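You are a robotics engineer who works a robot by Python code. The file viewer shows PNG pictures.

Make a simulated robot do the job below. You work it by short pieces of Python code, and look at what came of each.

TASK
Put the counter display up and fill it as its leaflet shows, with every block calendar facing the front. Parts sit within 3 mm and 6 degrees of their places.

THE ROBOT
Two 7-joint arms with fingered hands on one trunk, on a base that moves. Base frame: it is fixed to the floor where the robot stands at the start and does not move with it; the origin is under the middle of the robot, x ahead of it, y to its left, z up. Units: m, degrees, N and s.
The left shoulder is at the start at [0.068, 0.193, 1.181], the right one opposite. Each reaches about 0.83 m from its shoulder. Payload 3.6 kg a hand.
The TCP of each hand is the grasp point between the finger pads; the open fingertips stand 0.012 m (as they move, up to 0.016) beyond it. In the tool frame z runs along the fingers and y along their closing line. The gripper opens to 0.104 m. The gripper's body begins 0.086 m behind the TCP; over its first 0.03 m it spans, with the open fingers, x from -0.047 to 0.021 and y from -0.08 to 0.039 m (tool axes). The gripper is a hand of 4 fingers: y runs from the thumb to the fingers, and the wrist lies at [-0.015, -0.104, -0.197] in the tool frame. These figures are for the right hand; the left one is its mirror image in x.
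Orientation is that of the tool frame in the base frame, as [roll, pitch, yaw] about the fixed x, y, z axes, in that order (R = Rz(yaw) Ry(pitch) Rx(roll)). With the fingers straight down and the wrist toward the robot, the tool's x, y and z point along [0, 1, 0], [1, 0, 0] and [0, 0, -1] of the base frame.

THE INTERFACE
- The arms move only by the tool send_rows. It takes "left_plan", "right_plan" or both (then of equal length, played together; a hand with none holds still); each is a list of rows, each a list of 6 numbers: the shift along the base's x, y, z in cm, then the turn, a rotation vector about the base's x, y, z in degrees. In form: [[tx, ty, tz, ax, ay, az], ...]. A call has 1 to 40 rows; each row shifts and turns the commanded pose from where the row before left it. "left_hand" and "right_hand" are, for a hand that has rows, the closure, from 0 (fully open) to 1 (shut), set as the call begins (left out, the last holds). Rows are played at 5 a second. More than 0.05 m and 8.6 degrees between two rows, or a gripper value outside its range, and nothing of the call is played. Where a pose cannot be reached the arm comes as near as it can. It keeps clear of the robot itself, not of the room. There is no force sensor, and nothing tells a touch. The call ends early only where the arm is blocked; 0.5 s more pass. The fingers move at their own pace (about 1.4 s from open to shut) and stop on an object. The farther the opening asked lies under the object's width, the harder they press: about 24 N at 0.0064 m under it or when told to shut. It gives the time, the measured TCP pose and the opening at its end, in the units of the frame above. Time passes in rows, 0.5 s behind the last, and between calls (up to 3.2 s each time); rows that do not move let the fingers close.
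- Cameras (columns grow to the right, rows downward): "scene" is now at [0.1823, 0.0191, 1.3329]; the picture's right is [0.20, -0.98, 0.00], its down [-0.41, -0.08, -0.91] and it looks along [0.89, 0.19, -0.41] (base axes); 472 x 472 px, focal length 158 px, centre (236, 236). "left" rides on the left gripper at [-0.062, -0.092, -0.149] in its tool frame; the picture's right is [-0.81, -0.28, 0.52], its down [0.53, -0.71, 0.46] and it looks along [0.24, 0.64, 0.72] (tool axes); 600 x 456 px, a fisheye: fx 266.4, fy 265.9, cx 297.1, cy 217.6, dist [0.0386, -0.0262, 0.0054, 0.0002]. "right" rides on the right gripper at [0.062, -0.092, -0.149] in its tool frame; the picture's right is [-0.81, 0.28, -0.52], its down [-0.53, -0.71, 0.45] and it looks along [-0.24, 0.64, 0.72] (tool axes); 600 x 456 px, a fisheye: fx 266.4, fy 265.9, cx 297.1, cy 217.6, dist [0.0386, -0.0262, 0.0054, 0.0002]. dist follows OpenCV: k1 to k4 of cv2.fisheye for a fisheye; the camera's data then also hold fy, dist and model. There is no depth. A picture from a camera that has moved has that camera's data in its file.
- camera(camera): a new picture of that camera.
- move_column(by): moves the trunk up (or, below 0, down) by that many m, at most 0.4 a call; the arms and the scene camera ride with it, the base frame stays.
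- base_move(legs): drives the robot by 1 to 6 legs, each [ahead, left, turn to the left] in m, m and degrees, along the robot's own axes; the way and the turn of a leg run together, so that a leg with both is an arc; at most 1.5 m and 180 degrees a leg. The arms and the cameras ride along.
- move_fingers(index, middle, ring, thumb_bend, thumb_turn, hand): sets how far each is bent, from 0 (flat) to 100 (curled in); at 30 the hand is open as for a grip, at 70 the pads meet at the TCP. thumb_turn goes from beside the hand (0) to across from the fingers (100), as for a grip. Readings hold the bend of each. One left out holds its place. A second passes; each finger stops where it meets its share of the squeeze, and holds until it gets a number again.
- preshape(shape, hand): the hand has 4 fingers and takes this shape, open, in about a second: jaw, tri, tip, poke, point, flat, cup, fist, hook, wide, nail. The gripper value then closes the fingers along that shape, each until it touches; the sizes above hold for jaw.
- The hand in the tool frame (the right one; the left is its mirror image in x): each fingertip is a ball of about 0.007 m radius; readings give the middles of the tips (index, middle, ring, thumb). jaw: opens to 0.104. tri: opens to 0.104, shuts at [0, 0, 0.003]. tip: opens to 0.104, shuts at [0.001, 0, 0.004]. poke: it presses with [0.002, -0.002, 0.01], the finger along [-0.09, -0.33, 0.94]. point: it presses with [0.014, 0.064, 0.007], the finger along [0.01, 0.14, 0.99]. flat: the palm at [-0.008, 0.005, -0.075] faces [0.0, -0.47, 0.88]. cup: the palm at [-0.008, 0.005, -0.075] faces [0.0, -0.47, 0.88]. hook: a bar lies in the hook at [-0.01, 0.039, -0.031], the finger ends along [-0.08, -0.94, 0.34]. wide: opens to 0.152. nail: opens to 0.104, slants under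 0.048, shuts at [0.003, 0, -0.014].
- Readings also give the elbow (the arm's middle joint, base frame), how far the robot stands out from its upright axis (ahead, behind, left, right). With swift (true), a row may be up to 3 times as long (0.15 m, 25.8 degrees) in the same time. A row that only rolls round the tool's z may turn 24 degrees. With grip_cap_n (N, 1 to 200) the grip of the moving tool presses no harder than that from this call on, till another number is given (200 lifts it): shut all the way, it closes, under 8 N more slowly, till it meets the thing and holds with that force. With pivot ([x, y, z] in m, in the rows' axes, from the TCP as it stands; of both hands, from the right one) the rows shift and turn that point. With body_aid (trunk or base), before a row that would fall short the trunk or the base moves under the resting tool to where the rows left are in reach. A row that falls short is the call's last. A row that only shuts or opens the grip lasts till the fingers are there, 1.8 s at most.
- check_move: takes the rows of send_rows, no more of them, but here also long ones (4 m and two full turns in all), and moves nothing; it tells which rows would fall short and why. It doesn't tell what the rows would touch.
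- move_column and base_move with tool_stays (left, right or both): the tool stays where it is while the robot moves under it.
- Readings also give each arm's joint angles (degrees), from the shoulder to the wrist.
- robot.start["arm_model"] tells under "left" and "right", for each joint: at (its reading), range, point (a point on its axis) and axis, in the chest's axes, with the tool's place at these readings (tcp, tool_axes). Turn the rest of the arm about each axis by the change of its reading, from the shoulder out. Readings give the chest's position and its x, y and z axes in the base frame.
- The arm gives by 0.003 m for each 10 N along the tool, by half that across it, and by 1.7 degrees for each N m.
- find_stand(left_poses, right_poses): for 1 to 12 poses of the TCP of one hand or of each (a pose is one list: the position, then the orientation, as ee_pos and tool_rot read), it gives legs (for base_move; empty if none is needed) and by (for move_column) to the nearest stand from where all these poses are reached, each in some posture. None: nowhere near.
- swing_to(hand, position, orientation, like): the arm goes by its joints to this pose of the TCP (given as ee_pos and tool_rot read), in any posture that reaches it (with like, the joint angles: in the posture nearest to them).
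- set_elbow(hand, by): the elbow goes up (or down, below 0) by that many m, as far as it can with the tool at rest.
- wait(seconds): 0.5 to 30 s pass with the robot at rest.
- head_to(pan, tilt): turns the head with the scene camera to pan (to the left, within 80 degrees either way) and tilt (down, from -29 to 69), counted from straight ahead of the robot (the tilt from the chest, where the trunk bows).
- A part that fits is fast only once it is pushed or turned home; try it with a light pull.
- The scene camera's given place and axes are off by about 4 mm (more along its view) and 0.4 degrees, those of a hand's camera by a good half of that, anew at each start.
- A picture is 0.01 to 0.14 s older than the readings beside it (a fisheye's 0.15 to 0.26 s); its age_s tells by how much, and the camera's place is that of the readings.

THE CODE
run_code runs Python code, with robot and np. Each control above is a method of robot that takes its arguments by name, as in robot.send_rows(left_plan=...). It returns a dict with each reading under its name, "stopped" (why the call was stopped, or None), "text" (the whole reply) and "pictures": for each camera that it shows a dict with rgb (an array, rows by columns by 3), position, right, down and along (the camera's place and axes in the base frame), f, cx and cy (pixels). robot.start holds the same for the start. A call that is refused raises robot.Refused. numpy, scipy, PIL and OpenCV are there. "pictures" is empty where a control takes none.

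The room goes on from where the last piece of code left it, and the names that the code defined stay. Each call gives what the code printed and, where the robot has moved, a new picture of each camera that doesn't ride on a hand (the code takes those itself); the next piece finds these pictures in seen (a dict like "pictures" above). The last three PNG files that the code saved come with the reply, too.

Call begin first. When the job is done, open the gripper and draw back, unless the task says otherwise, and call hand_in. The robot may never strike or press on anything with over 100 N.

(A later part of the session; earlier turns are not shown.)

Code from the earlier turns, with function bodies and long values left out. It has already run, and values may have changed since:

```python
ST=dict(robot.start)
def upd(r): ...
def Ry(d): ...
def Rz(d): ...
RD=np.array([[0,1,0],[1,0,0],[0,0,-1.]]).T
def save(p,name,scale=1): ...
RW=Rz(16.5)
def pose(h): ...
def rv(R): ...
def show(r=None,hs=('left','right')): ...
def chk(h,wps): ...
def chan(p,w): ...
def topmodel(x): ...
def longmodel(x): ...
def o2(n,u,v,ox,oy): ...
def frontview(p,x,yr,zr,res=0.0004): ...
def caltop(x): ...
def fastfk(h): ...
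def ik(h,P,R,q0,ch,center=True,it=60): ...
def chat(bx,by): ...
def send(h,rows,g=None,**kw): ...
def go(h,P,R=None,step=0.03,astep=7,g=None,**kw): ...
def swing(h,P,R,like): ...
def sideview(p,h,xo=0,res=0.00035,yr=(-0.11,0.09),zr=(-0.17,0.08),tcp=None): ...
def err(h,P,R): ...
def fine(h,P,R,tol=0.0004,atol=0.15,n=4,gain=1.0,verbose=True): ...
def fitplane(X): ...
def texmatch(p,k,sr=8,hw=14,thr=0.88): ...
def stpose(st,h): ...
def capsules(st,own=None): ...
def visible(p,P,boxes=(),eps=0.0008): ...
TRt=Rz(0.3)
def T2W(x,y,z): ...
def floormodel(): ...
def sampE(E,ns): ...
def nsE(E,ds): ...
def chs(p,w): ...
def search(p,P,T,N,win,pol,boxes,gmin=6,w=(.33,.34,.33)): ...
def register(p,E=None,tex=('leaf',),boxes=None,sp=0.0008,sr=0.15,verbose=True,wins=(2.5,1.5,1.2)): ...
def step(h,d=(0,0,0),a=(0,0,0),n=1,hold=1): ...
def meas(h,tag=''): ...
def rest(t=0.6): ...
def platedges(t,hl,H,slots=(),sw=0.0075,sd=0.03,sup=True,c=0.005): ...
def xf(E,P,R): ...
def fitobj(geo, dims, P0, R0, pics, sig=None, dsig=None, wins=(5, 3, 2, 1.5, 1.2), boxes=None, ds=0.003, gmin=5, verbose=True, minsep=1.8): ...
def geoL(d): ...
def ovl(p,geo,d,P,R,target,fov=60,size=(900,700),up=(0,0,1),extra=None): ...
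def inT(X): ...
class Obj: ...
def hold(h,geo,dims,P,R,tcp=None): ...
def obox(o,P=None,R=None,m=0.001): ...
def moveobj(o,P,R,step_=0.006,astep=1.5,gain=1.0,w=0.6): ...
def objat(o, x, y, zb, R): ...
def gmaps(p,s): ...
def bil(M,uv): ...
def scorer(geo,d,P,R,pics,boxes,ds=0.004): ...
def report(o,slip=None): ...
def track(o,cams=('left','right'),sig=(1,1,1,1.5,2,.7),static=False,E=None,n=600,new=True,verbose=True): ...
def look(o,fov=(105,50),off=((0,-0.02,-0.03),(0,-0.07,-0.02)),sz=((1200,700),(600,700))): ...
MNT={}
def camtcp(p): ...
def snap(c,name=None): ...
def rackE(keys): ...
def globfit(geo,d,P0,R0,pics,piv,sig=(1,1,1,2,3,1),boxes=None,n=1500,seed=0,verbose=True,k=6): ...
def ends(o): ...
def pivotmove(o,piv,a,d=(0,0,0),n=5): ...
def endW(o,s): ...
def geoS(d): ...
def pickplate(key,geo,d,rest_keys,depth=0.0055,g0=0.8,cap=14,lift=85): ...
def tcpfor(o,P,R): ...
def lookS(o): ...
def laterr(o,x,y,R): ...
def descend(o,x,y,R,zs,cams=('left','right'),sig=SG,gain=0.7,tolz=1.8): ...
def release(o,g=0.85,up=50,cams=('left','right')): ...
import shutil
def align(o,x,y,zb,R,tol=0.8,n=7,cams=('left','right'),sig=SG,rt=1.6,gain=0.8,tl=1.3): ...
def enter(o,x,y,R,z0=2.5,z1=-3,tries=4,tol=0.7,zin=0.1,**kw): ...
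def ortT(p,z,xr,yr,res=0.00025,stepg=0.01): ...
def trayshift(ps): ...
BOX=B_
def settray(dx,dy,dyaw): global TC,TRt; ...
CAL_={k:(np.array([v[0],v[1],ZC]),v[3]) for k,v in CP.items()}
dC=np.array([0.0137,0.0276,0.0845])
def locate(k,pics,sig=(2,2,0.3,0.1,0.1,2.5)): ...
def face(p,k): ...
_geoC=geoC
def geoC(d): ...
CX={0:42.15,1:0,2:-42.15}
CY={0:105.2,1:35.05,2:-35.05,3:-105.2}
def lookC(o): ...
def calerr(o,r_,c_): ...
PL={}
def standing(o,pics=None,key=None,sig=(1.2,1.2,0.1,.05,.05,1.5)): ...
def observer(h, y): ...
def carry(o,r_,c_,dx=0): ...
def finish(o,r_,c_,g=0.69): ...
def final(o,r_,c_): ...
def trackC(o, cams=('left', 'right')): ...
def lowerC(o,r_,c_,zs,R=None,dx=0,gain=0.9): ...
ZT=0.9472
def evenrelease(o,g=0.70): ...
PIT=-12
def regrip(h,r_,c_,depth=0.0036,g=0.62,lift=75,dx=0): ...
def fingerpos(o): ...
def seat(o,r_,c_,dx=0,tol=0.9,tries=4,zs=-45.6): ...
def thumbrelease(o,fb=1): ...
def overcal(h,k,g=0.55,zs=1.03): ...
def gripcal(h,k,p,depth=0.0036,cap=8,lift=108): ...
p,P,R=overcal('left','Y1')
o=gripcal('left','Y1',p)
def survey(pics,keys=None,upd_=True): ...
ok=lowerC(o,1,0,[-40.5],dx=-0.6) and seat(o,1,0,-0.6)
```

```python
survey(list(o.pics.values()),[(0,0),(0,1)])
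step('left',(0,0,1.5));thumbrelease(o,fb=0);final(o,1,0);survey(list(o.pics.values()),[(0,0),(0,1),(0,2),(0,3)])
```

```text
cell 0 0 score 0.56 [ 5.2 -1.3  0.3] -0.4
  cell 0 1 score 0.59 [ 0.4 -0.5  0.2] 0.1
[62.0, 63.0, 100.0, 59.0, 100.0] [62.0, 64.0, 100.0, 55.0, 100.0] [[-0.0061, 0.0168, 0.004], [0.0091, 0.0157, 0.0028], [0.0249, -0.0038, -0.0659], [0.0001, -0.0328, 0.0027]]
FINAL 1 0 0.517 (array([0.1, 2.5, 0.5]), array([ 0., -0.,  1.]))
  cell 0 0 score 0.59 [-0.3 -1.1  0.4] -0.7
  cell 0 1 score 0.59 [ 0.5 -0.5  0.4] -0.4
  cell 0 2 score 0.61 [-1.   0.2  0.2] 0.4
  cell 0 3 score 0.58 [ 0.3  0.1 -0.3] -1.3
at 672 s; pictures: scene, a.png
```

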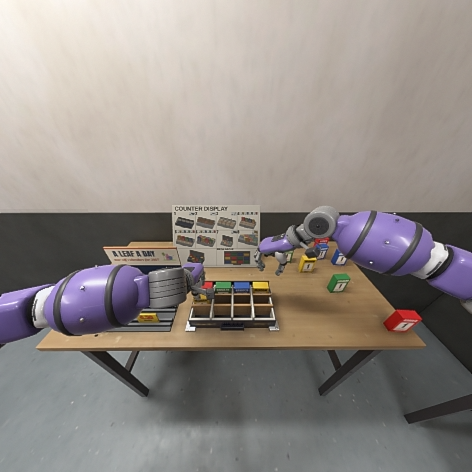

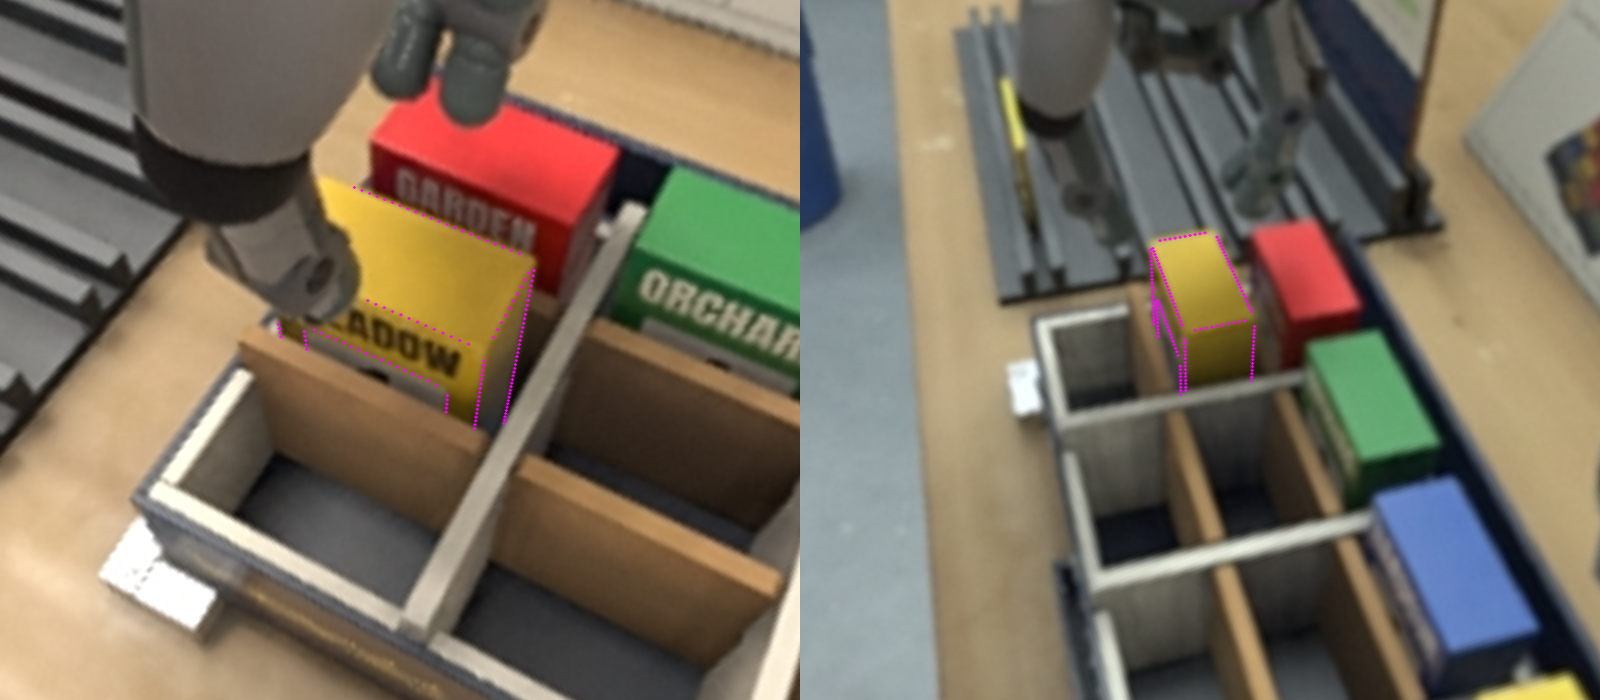

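```python
def topviews(ys=(0.24,0.14,0.04),x=0.575,z=1.01,yaw=-75):
    out=[];P0=pose('left')[0]
    if P0[2]<z-0.005: go('left',[P0[0],P0[1],z])
    R=Rz(yaw)@Ry(10)@RD
    for y in ys:
        cam=np.array([x,y,0]);t=R@MNT['left'][0];go('left',[x-t[0],y-t[1],z],R);rest()
        out.append(register(snap('left'),sp=0.002,sr=0.3))
    return out
def fittop(r_,c_,pics,z=None):
    o0=PL[r_,c_];key=f'c{r_}{c_}';bx=[b for n,b in BOX.items() if n!=key]
    def geoT(d):
        E=_geoC(d)[0];return [e for e in E if abs(e[0][2])<1e-6 and abs(e[1][2])<1e-6],_geoC(d)[1]
    t=Obj();t.geo=geoC;t.d=dC;t.P=o0.P.copy();t.R=o0.R;standing(t,pics,key=key)
    P,R,d=fitobj(geoT,dC,t.P,t.R,pics,sig=[.002,.002,.002,.02,.02,2],dsig=[.0003,.0003,1e-6],wins=(1.8,1.3,1.2),boxes=bx,verbose=False,ds=0.002)
    e=inT(P)-[CX[r_],CY[c_],0];print('cell',r_,c_,'all-edge',calerr(t,r_,c_)[0][:2],'top',np.round(e,1),'yaw',round(rv(R@TRt.T)[2],1),'size',np.round(d[:2]*2000,1));return P,R
observer('right',-0.05)
tv=topviews();show()
for k in sorted(PL): fittop(*k,tv)
save(np.vstack([ortT(p,0.9472,(-0.075,0.075),(-0.16,0.16),res=0.0003,stepg=0.02) for p in tv]),'a')
```

```text
reg left edges 329 0.11 tex 35 0.06 dTCP [-0.18 -0.49 -0.75] [ 0.17  0.09 -0.06]
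reg left edges 311 0.15 tex 47 0.07 dTCP [-1.55 -1.13 -0.04] [ 0.19 -0.01 -0.02]
reg left edges 202 0.15 tex 45 0.05 dTCP [-0.91 -1.27 -0.3 ] [0.2  0.25 0.03]
left [ 0.6538 -0.0113  1.0092] rot [  6.7   8.1 -75.1] w 0.0348 q [93.8, -4.5, -88.1, 46.9, 93.6, -61.2, -27.1] el [0.45 0.27 1.25]
right [ 0.5984 -0.2496  1.049 ] rot [ 0.1 -0.  62. ] w 0.0367 q [80.5, 69.0, -67.3, 75.8, 114.4, -70.8, -62.5] el [ 0.27 -0.35  1.25]
base [0.1231 0.1279 0.    ] chest [0.1236 0.1285 1.2951] t 682.0
cell 0 0 all-edge [ 0.1 -0.6] top [ 0.  -0.6 40.3] yaw -1.1 size [27.2 55.6]
cell 0 1 all-edge [ 0.4 -0.4] top [ 1.6 -0.2 40.6] yaw -0.0 size [28.7 55.3]
cell 0 2 all-edge [-0.3  0.5] top [-0.3  0.4 40.1] yaw 0.0 size [27.2 55.8]
cell 0 3 all-edge [0.5 0.7] top [ 0.6  0.6 39.4] yaw -1.3 size [28.1 55.7]
cell 1 0 all-edge [0.5 2.9] top [ 0.5  3.1 40.5] yaw 1.8 size [27.8 55.7]
at 682 s; pictures: scene, a.png
```

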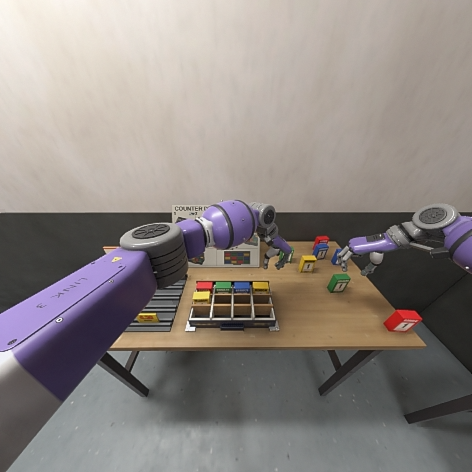

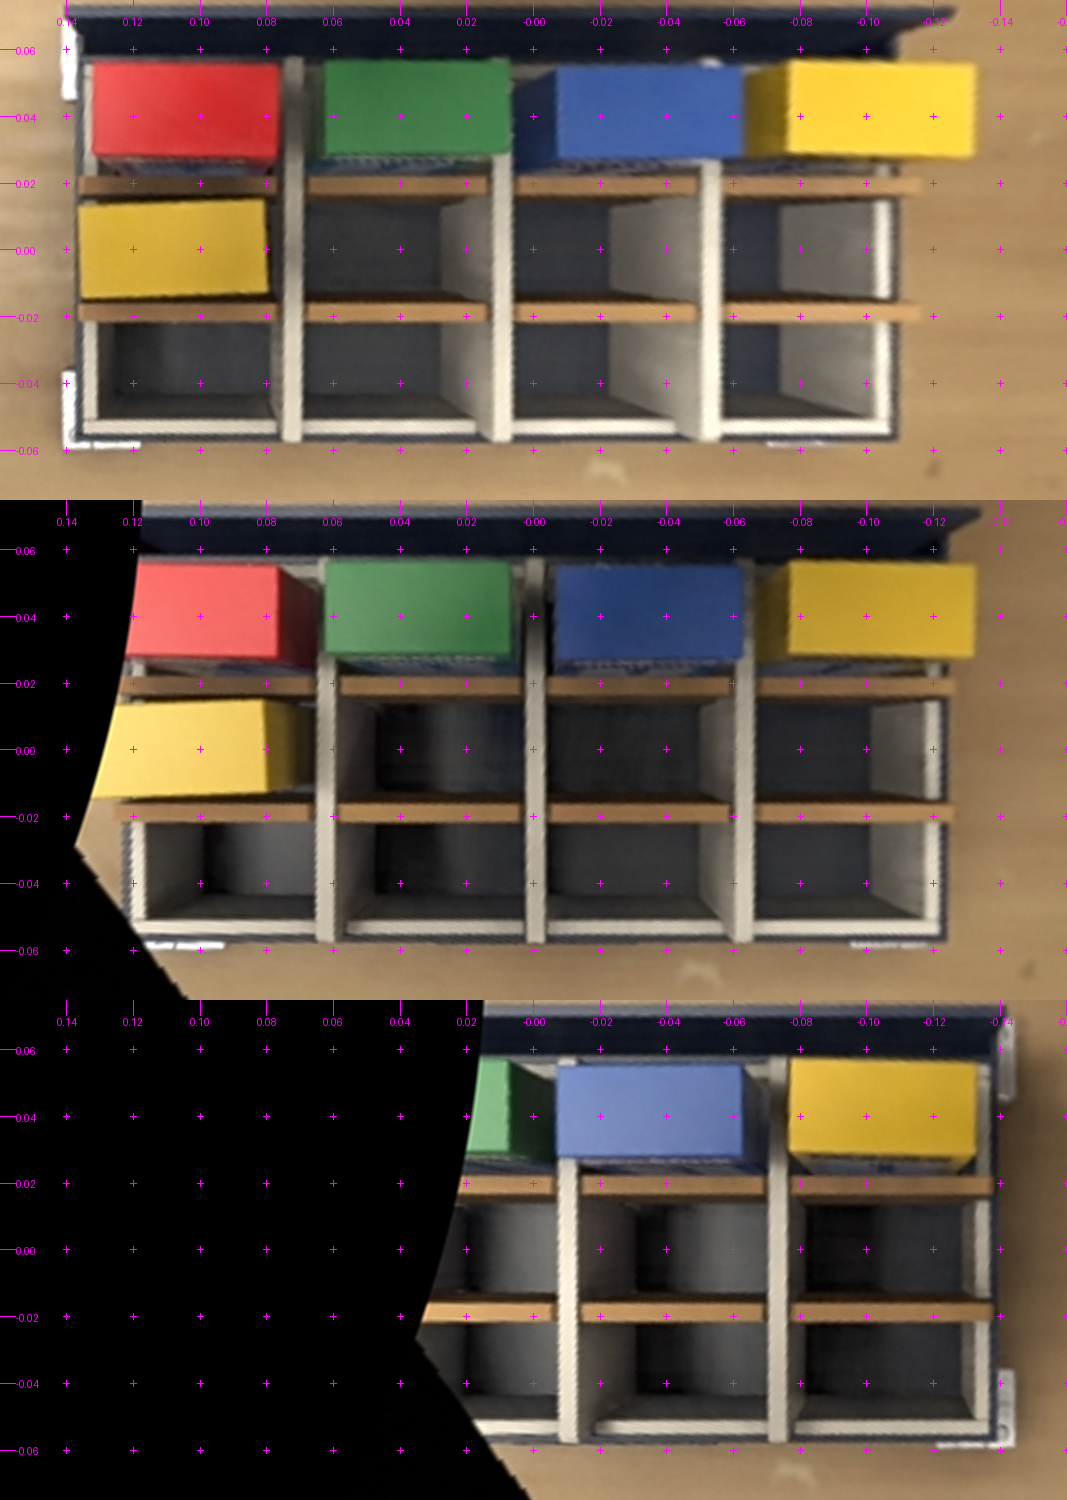

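```python
for k in sorted(PL):
    t=PL[k];standing(t,tv,key=f'c{k[0]}{k[1]}');BOX[f'c{k[0]}{k[1]}']=obox(t,m=0)
go('left',[0.575,0.248,1.02],Ry(PIT)@RD);observer('right',0.225)
upd(robot.preshape(shape='tip',hand='left'));ims=[]
for g in[0.70,0.76]:
    send('left',[[0]*6],g=g);rest();print(ST['left_gripper_width'],ST['left_fingertips'],ST['left_bend'])
    p=snap('right');pl=snap('left');ims.append(sideview(p,'left',0,tcp=pl['tcp'],res=0.00025,yr=(-0.08,0.08),zr=(-0.10,0.04)))
save(np.hstack(ims),'a');save(pl,'b',2)
```

```text
0.0306 [[0.0002, 0.0224, 0.0046], [0.009, -0.0041, -0.0468], [0.0251, -0.0075, -0.0555], [-0.0002, -0.0226, 0.0027]] [58.0, 93.0, 95.0, 58.0, 100.0]
0.0268 [[0.0, 0.0198, 0.0045], [0.009, -0.0041, -0.0468], [0.0251, -0.0075, -0.0555], [-0.0005, -0.021, 0.0029]] [60.0, 93.0, 95.0, 60.0, 100.0]
at 692 s; pictures: scene, a.png, b.png
```

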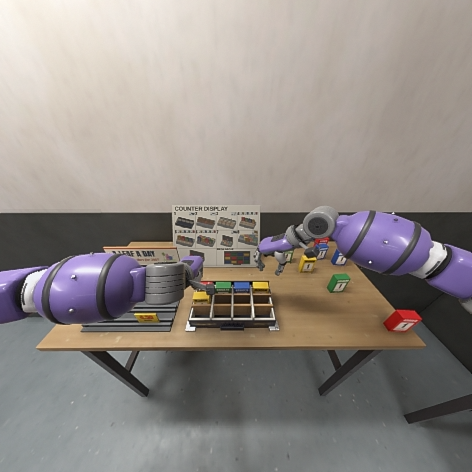

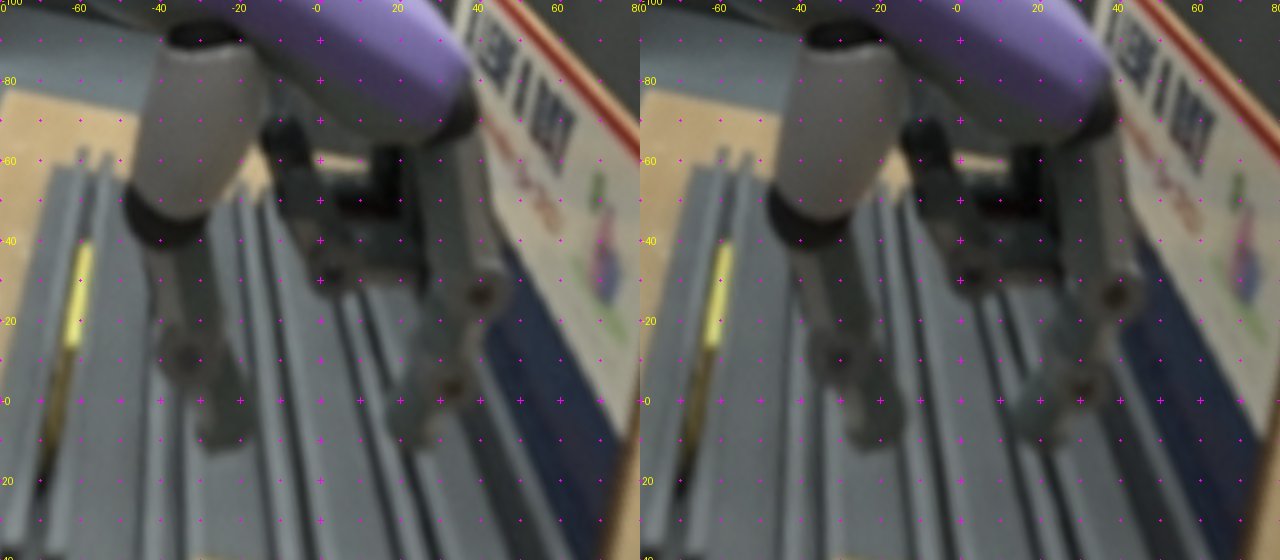

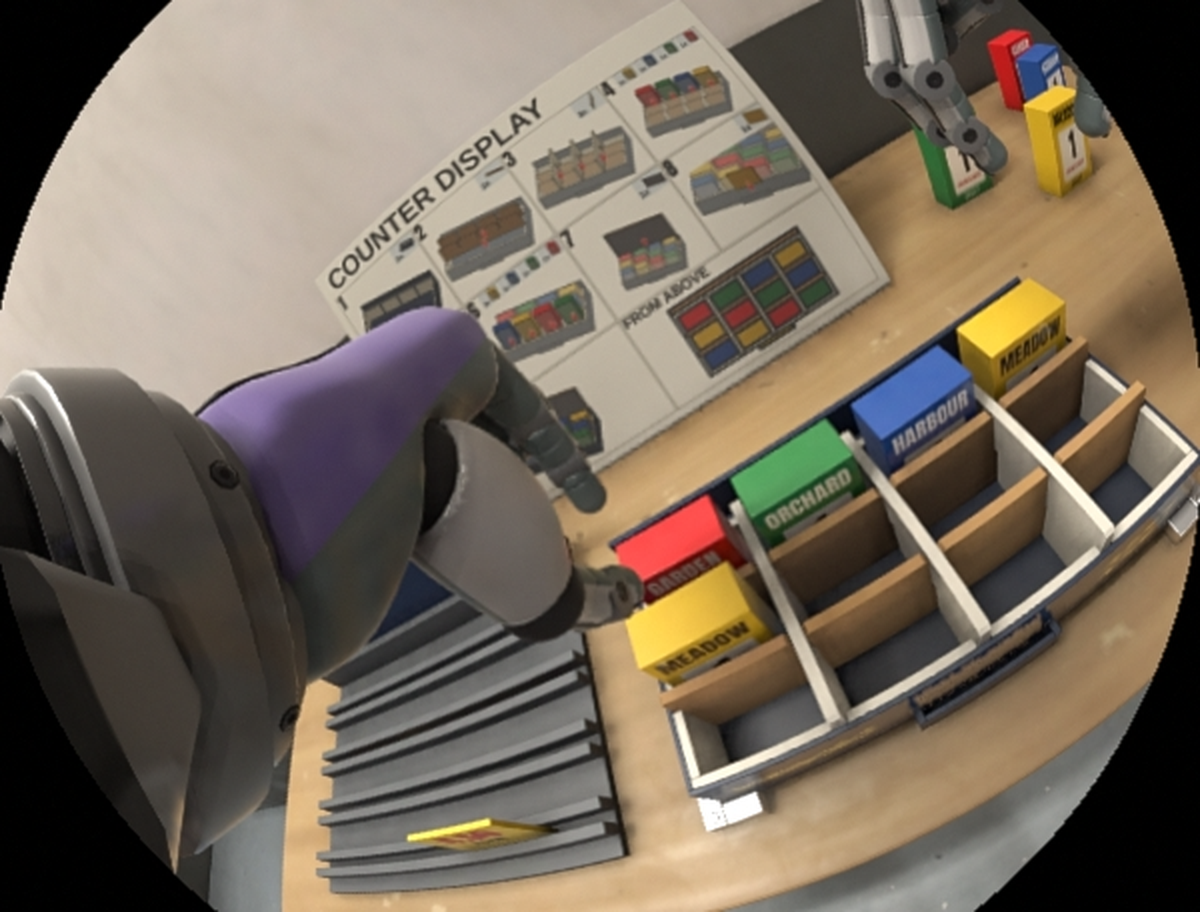

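```python
SHAPE='tip'
def fingerpos(o):
    T=np.array(ST[o.h+'_fingertips']);Pt,Rt=o.tcp;return np.round([o.R.T@(Pt+Rt@t-o.P)*1000 for t in T[[0,3]]],1).tolist()
def regrip(h,r_,c_,depth=0.0034,g=0.70,lift=75,dx=-1.5):
    o0=PL[r_,c_];P=np.r_[o0.P[:2],ZT];R=Rz(rv(o0.R)[2]);Rg=R@Ry(PIT)@RD;Pg=P+[dx/1000,0,-depth]
    upd(robot.preshape(shape=SHAPE,hand=h));send(h,[[0]*6],g=g)
    go(h,Pg+[0,0,0.03],Rg,step=0.01,astep=4);rest()
    for dz in(0.017,0.006,0):
        p=register(snap(h),verbose=False);print('err',np.round((Pg-p['tcp'][0])*1000,1));step(h,(Pg+[0,0,dz]-p['tcp'][0])*1000,rv(Rg@p['tcp'][1].T),n=5);rest()
    q_=register(snap(h),verbose=False);e=(Pg-q_['tcp'][0])*1000;print('grip err',e)
    assert abs(e[2])<2,'blocked'
    send(h,[[0]*6],g=1.0,grip_cap_n=8);rest();print(ST[h+'_gripper_width'],ST[h+'_fingertips'])
    del BOX[f'c{r_}{c_}'];q_=register(snap(h),verbose=False);o=hold(h,geoC,dC,P,R,q_['tcp'])
    step(h,(0,0,lift),n=int(lift/4)+1);rest();track(o,sig=(1.5,1.5,1.5,2,3,2),verbose=False);print('inhand',o.p*1000,rv(o.r@RD),fingerpos(o));return o
o=regrip('left',1,0);lookC(o)
```

```text
err [  0.4  -2.  -30.3]
err [ -0.1   1.1 -17.1]
err [-0.4 -0.2 -5.9]
grip err [ 0.0575 -0.6638 -0.3422]
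0.0225 [[0.0003, 0.0182, 0.0035], [0.0078, -0.004, -0.0555], [0.0245, -0.0053, -0.0627], [0.0001, -0.0198, 0.0032]]
scores [508, 508, 508, 508, 508, 508, 505] top [ -3.  107.4 113.4] rot [-0.03 -2.79  1.33] ends [[1.7, 79.8, 29.0], [0.4, 135.0, 29.0]] slip [-3.3 -0.5 -0.1] [ 0.  -2.8 -0.4]
inhand [-1.1557 -1.1404 -3.2891] [ 9.2254 -0.2921  0.3568] [[20.2, 1.6, -3.6], [-17.4, 1.2, -9.4]]
at 710 s; pictures: scene, a.png
```

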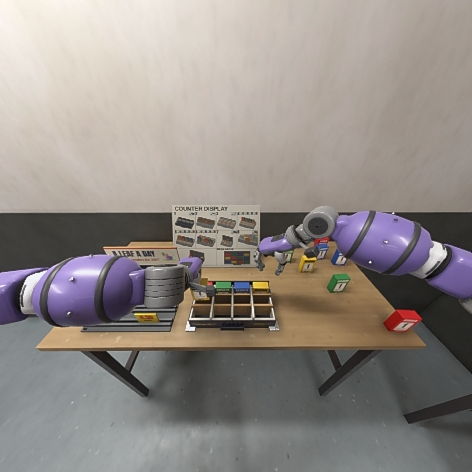

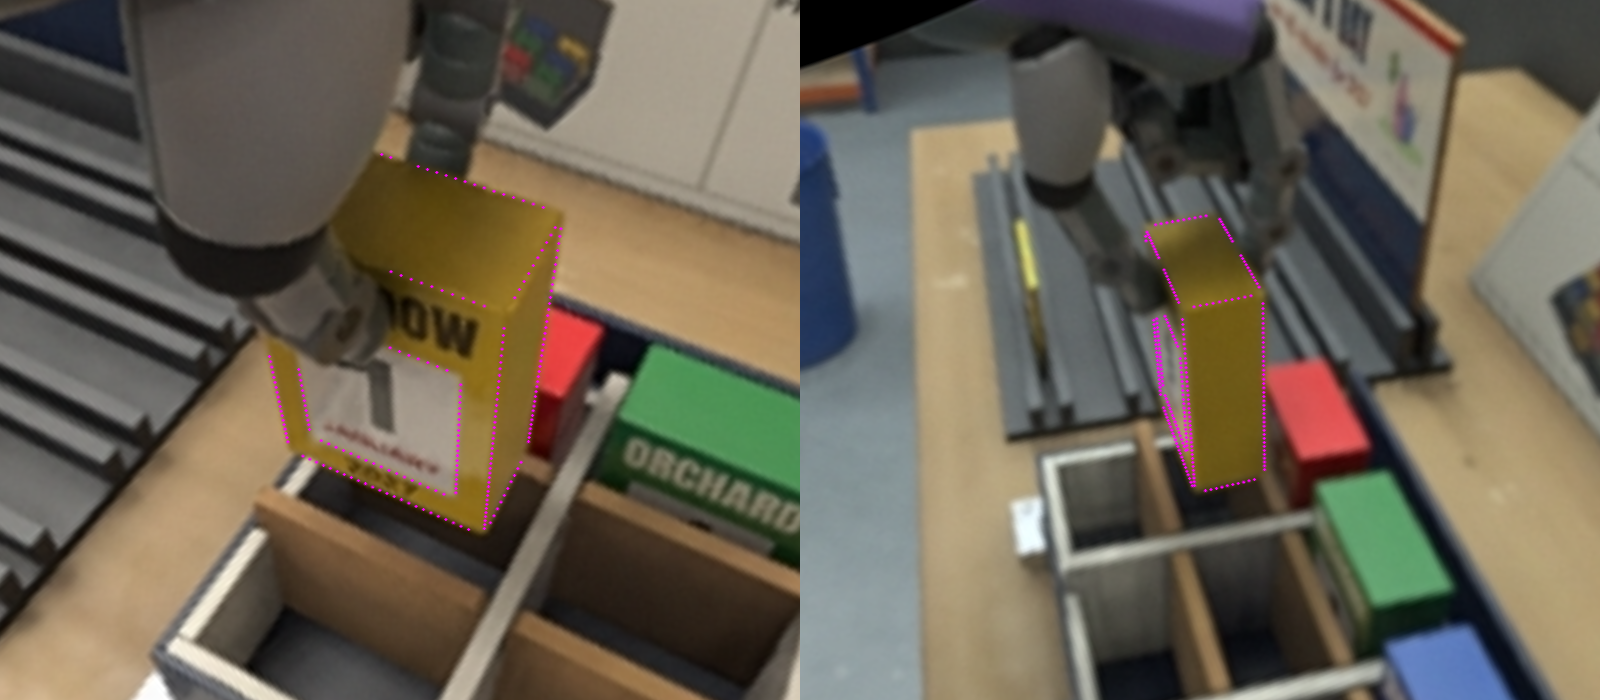

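```python
def thumbrelease(o,fb=0):
    b=ST[o.h+'_bend'];upd(robot.move_fingers(index=b[0]-fb,thumb_bend=b[3]-8,hand=o.h))
    step(o.h,(-1,0,12),n=3,hold=0);step(o.h,(0,0,33),n=3);rest()
def seat(o,r_,c_,dx=0,tol=0.9,tries=4,zs=-45.2):
    for i in range(tries):
        ok=lowerC(o,r_,c_,[zs],dx=dx)
        t=inT(o.P);e=ends(o);b=(e[0]+e[1])/2;et=t[:2]-[CX[r_]+dx,CY[c_]];eb=b[:2]-[CX[r_]+dx,CY[c_]];yw=rv(o.R@TRt.T)[2]
        print('  seat top',np.round(et,1),'bottom',np.round(eb,1),'z',round(b[2],1),'yaw',round(yw,1))
        if not ok: return False
        if np.abs((et+eb)/2).max()<tol and np.abs(et-eb).max()<1.6 and abs(yw)<2.2 and b[2]<-43.5: return True
        if i<tries-1: lowerC(o,r_,c_,[-42],dx=dx)
    return False
ok=lowerC(o,1,0,[20,-15,-40.5],dx=-0.5) and seat(o,1,0,-0.5);print(ok,calerr(o,1,0),fingerpos(o));survey(list(o.pics.values()),[(0,0)]);lookC(o);shutil.copy('a.png','b.png')
if ok: thumbrelease(o);final(o,1,0);survey(list(o.pics.values()),[(0,0)])
```

```text
scores [518, 518, 518, 518, 518, 518, 518] top [ -0.5 105.5 104.1] rot [-0.22  0.22  0.27] ends [[-0.7, 77.6, 19.7], [-1.0, 132.8, 19.5]] slip [ 0.5  0.2 -0. ] [-0.2  0.4  0.1]
score 0.477 top [ -0.2 105.9  69.7] rot [ 0.64  0.22 -0.45] ends [[-0.8, 79.2, -15.1], [-0.3, 134.4, -14.5]] slip [-0.2 -0.2 -0.1] [ 0.9 -0.  -0.7]
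score 0.462 top [ -1.2 104.5  44.4] rot [ 0.33 -0.27  0.46] ends [[-0.6, 77.4, -40.3], [-1.0, 132.6, -39.9]] slip [ 0.1 -0.6  0.1] [ 0.2 -0.   0.9]
score 0.467 top [ -0.1 104.7  39.8] rot [ 0.19 -0.28  0.8 ] ends [[0.7, 77.4, -44.8], [-0.0, 132.6, -44.6]] slip [-0.   0.   0.5] [-0.1 -0.   0.3]
  seat top [ 0.4 -0.5] bottom [ 0.8 -0.2] z -44.7 yaw 0.8
True (array([ 0.1, -0.3,  0.5]), array([ 0.2, -0.3,  0.8])) [[19.8, 1.9, -3.9], [-18.4, 1.5, -10.2]]
  cell 0 0 score 0.55 [ 0.1 -1.2  0.1] -1.1
FINAL 1 0 0.512 (array([ 0.1, -0.7,  1.4]), array([ 0. , -0. ,  0.3]))
  cell 0 0 score 0.6 [-0.3 -1.2  0.4] -0.6
at 722 s; pictures: scene, b.png, a.png
```

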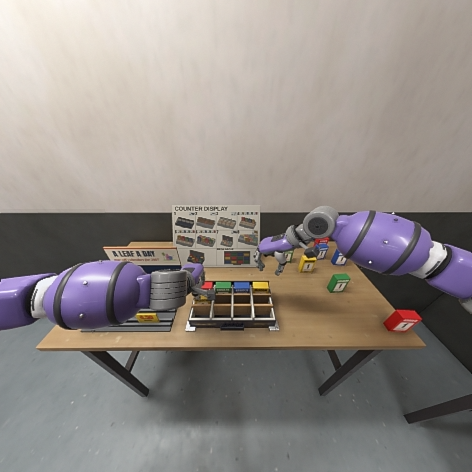

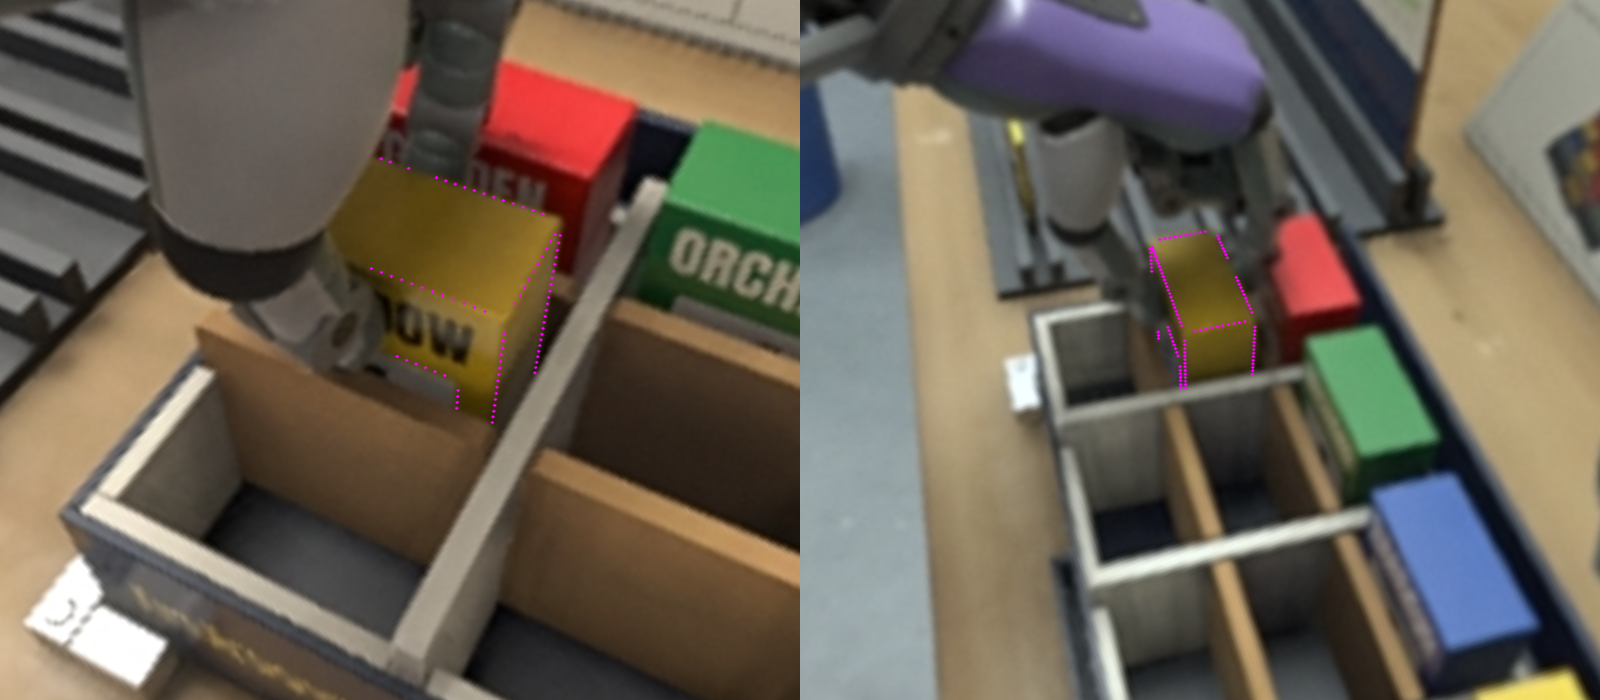

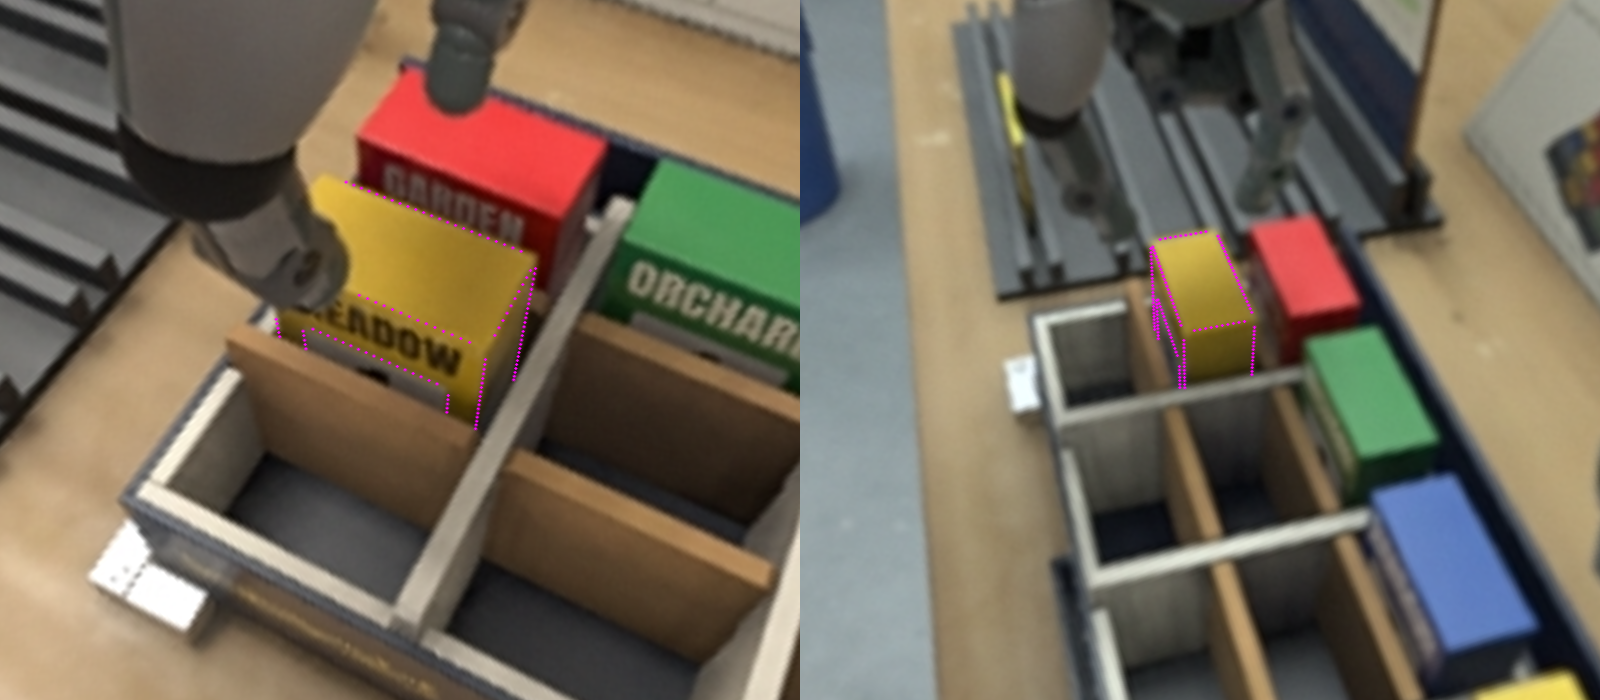

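```python
def overcal(h,k,g=0.55,zs=1.03):
    P,yw=CAL_[k];Rg=Rz(yw)@Ry(PIT)@RD;P0=pose(h)[0]
    if P0[2]<zs-0.03: go(h,[P0[0],P0[1],zs-0.02])
    upd(robot.preshape(shape=SHAPE,hand=h))
    t=chk(h,[(np.r_[P[:2],zs-0.02],Rg),(P,Rg)]);assert t.startswith('every'),t
    go(h,np.r_[P[:2],zs-0.02],Rg,g=g);go(h,P+[0,0,0.032],Rg,step=0.012);rest()
    p=register(snap(h));P,R=locate(k,[p]);return p,P,R
def carry(o,r_,c_,dx=0):
    Pt,Rt=tcpfor(o,*objat(o,CX[r_]+dx,CY[c_],56,TRt));t=chk(o.h,[(Pt,Rt)])
    if not t.startswith('every'): print(t);return False
    P0,R0=pose(o.h);n=max(6,int(np.linalg.norm(Pt-P0)/0.016));s=(1-np.cos(np.linspace(0,np.pi,n+1)))/2;d=Pt-P0;a=rv(Rt@R0.T)
    send(o.h,[[float(v) for v in np.r_[RW@d*100,RW@a]*k] for k in np.diff(s)]);rest();track(o,sig=(1.5,1.5,1.5,3,2,2.5),verbose=False);return True
def place(o,r_,c_,dx):
    ok=lowerC(o,r_,c_,[20,-15,-40.5],dx=dx) and seat(o,r_,c_,dx);print(ok,calerr(o,r_,c_),fingerpos(o))
    if r_>0: survey(list(o.pics.values()),[(r_-1,c_)])
    if ok:
        thumbrelease(o);final(o,r_,c_)
        if r_>0: survey(list(o.pics.values()),[(r_-1,c_)])
    else: lookC(o)
    return ok
step('left',(0,0,40),n=2);observer('left',0.178)
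go('right',[0.56,-0.15,1.05],Rz(10)@RD)
p,P,R=overcal('right','R3');save(ovl(p,geoC,dC,P,R,P+[0,0,-0.03],60,(900,700)),'b');show()
o=gripcal('right','R3',p)
if carry(o,1,1,-0.5): place(o,1,1,-0.5)
```

```text
OFF TARGET right [-0.0017 -0.0012  0.0036] 0.3315834614261505
reg right edges 0 None tex 5 0.09 dTCP [-0.2  -0.21 -0.25] [-0.07  0.07  0.  ]
scores [540, 540, 540, 540, 540] fit n,med [(155, 0.21)]
R3 [ 0.5069 -0.4181  0.9427] [ 0.    0.   -3.78] moved [ 0.6 -0.4  0. ]
left [0.6007 0.3777 1.0576] rot [ -0.1  -0.4 -68. ] w 0.0344 q [100.5, 64.3, -92.6, 91.9, 116.2, -58.1, -49.2] el [0.31 0.59 1.28]
right [ 0.5065 -0.4158  0.9741] rot [ -0.4 -12.   -3.2] w 0.0467 q [67.3, 99.9, -88.0, 96.5, 97.9, -7.3, -6.0] el [ 0.13 -0.38  1.31]
base [0.1231 0.1279 0.    ] chest [0.1252 0.129  1.2928] t 732.8
grip err [-1.2745  0.7989  0.7945]
0.0223 [[0.0, 0.0165, 0.0036], [-0.0088, -0.0031, -0.0575], [-0.0251, -0.0048, -0.0633], [0.0001, -0.0211, 0.003]]
scores [561, 561, 561, 561, 561, 561, 561] top [ -70.  -560.3  145. ] rot [-0.04 -3.01 -4.08] ends [[-67.5, -588.1, 60.5], [-63.6, -533.0, 60.6]] slip [-3.3 -0.2  1.3] [-0.1 -3.  -0.1]
inhand [-0.1337 -1.6873 -5.6135] [ 8.9793 -0.0255 -0.0969] [[19.4, 0.1, -6.3], [-17.8, 0.3, -11.5]]
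scores [595, 595, 595, 595, 595, 595, 595] top [ -0.5  35.8 138.1] rot [0.46 0.85 1.28] ends [[-1.1, 8.9, 53.3], [-2.3, 64.1, 53.8]] slip [ 2.  -0.4 -2.1] [0.2 0.8 1.5]
scores [598, 598, 598, 598, 598, 598, 598] top [ -0.   35.2 104.8] rot [ 0.59 -0.15 -1.57] ends [[-0.6, 8.4, 20.0], [1.0, 63.6, 20.6]] slip [-0.3  0.5  0.1] [ 0.6 -0.5 -1.9]
score 0.562 top [-0.9 36.  70.2] rot [-1.7  -0.19  1.59] ends [[0.1, 5.9, -13.5], [-1.4, 61.1, -15.1]] slip [-0.1  0.4  0.4] [-1.7 -0.   2.2]
score 0.524 top [ 0.9 34.  44. ] rot [ 0.7  -0.29 -0.96] ends [[0.9, 7.4, -40.8], [1.8, 62.6, -40.2]] slip [ 0.8 -0.5 -0.2] [ 0.9 -0.  -1.6]
score 0.541 top [-0.9 34.4 39. ] rot [-0.04  0.12  0.79] ends [[-0.7, 6.7, -45.4], [-1.4, 61.9, -45.5]] slip [-0.2 -0.5  0.1] [-0.3 -0.   1.2]
  seat top [-0.4 -0.7] bottom [-0.6 -0.7] z -45.5 yaw 0.8
True (array([-1. , -0.7, -0.3]), array([-0. ,  0.1,  0.8])) [[19.1, -0.4, -5.9], [-19.0, 0.4, -9.3]]
  cell 0 1 score 0.55 [ 1.6 -0.8 -1. ] 1.0
FINAL 1 1 0.564 (array([-1.5,  0.1,  0.5]), array([-0. , -0. ,  1.7]))
  cell 0 1 score 0.58 [0.6 0.  0.3] -0.0
at 764 s; pictures: scene, b.png, a.png
```

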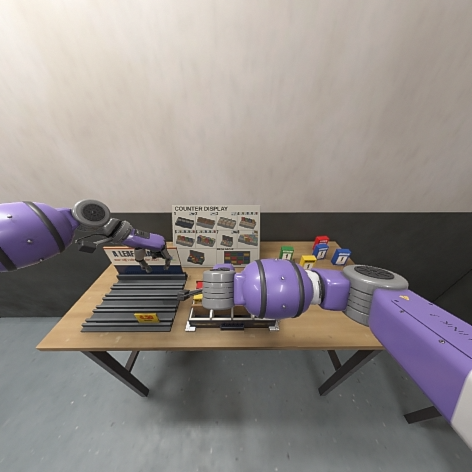

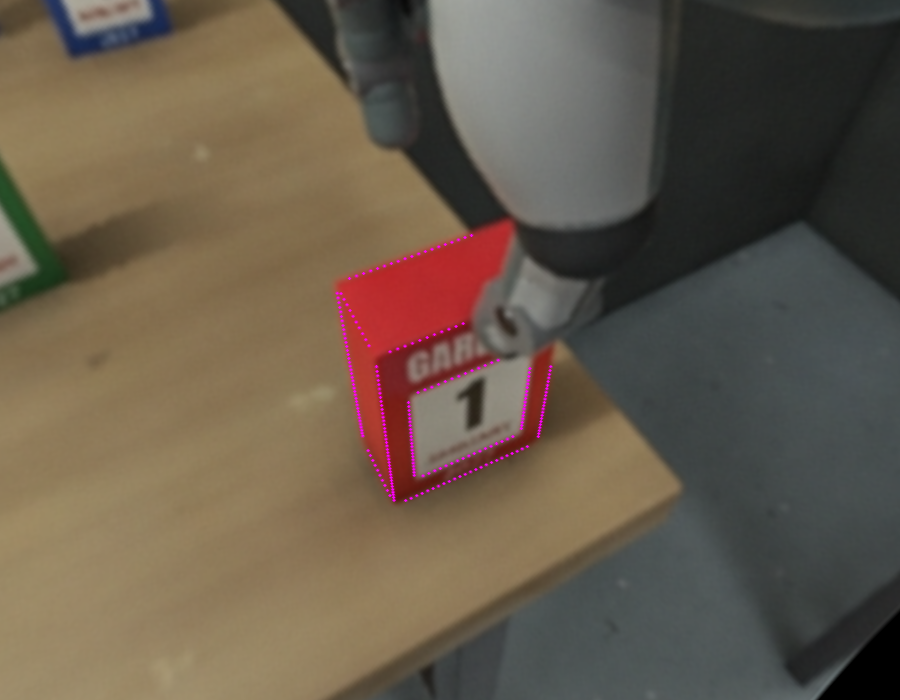

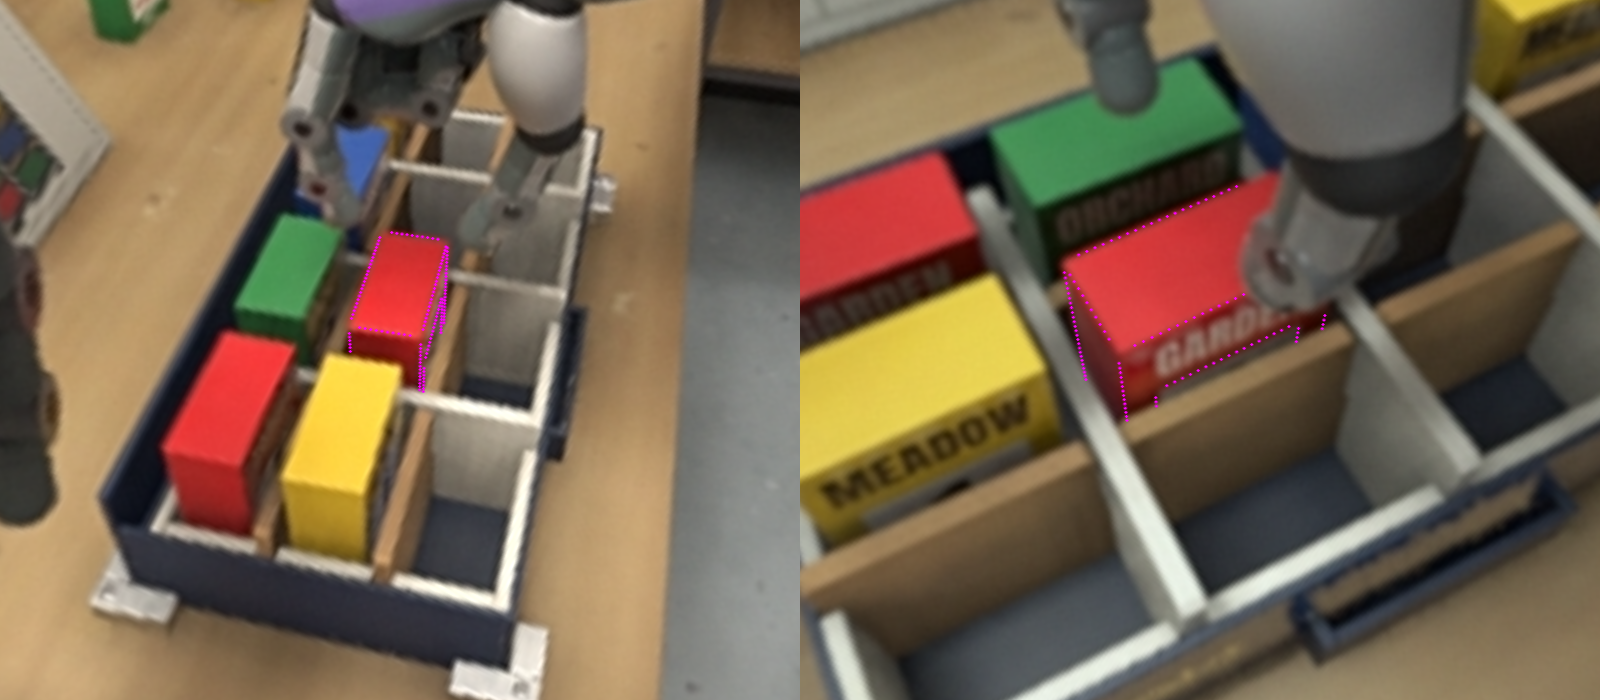

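```python
step('right',(0,0,30),n=2)
p,P,R=overcal('right','G3');save(ovl(p,geoC,dC,P,R,P+[0,0,-0.03],60,(900,700)),'b');observer('left',0.108);show()
p=register(snap('right'))
o=gripcal('right','G3',p,depth=0.003)
if carry(o,1,2,0): place(o,1,2,0)
```

```text
reg right edges 0 None tex 30 0.07 dTCP [-0.08  0.6   0.14] [0.11 0.   0.08]
scores [538, 538, 538, 538, 493] fit n,med [(151, 0.13)]
G3 [ 0.6611 -0.2913  0.9427] [ 0.   -0.    5.04] moved [ 2.9 -1.  -0. ]
left [0.5996 0.3063 1.0612] rot [ -0.4   0.3 -67.9] w 0.0345 q [100.1, 57.7, -93.1, 96.6, 109.7, -53.9, -36.5] el [0.33 0.57 1.28]
right [ 0.6589 -0.2904  0.9726] rot [  0.  -12.1   5. ] w 0.0472 q [79.7, 73.5, -88.5, 87.2, 64.2, -22.2, 24.8] el [ 0.25 -0.36  1.25]
base [0.1231 0.1279 0.    ] chest [0.1235 0.1277 1.2973] t 772.8
reg right edges 0 None tex 29 0.08 dTCP [-0.07  0.66  0.04] [0.1  0.01 0.09]
grip err [ 1.5128  0.5546 -0.2215]
0.0268 [[0.0006, 0.0196, 0.0034], [-0.0079, -0.0038, -0.0573], [-0.0247, -0.0057, -0.0637], [0.0, -0.0202, 0.0024]]
scores [557, 557, 557, 557, 557, 557, 557] top [  87.9 -435.3  143.6] rot [ 0.44 -2.23  4.87] ends [[93.5, -462.1, 59.0], [88.8, -407.1, 59.4]] slip [ 0.2 -0.3  0.6] [ 0.5 -2.2 -0.1]
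inhand [-1.3427  0.1585 -3.5053] [ 9.6862  0.1635 -0.0051] [[20.3, 1.9, -3.5], [-19.1, 1.3, -9.3]]
scores [543, 543, 543, 543, 543, 543, 543] top [  0.4 -33.7 140.3] rot [-0.17  0.39 -0.4 ] ends [[-0.4, -61.6, 55.8], [-0.0, -6.4, 55.7]] slip [ 1.1 -0.1 -1.2] [ 0.   0.5 -0. ]
scores [568, 567, 567, 567, 567, 567, 567] top [  0.6 -35.2 103.2] rot [-0.56 -0.09  0.95] ends [[1.2, -63.6, 19.0], [0.3, -8.4, 18.5]] slip [ 0.4 -0.3 -0.2] [-0.9  0.   0.9]
score 0.515 top [ -0.3 -34.7  70.1] rot [ 0.46 -0.06 -0.62] ends [[-0.5, -61.6, -14.6], [0.1, -6.4, -14.1]] slip [0.  0.4 0.1] [ 0.5  0.  -1. ]
score 0.509 top [ -0.7 -34.7  44.6] rot [ 0.41 -0.   -0.29] ends [[-0.8, -61.7, -40.1], [-0.6, -6.5, -39.7]] slip [-0.5  0.1  0.4] [ 0.5 -0.  -0.2]
score 0.521 top [ -0.7 -35.2  39.7] rot [-0.09 -0.    0.58] ends [[-0.4, -62.9, -44.7], [-1.0, -7.7, -44.8]] slip [-0.1 -0.2  0.3] [-0.  -0.   0.9]
  seat top [-0.7 -0.1] bottom [-0.7 -0.3] z -44.8 yaw 0.6
True (array([-0.7, -0.2,  0.4]), array([-0.1, -0. ,  0.6])) [[19.3, 1.8, -2.8], [-19.0, 0.6, -9.5]]
  cell 0 2 score 0.57 [-0.1  0.1 -0.6] 1.5
FINAL 1 2 0.528 (array([-1.9,  0.1,  0.4]), array([-0. , -0. ,  2.1]))
  cell 0 2 score 0.6 [-0.4  0.1 -0.7] 0.9
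at 802 s; pictures: scene, b.png, a.png
```

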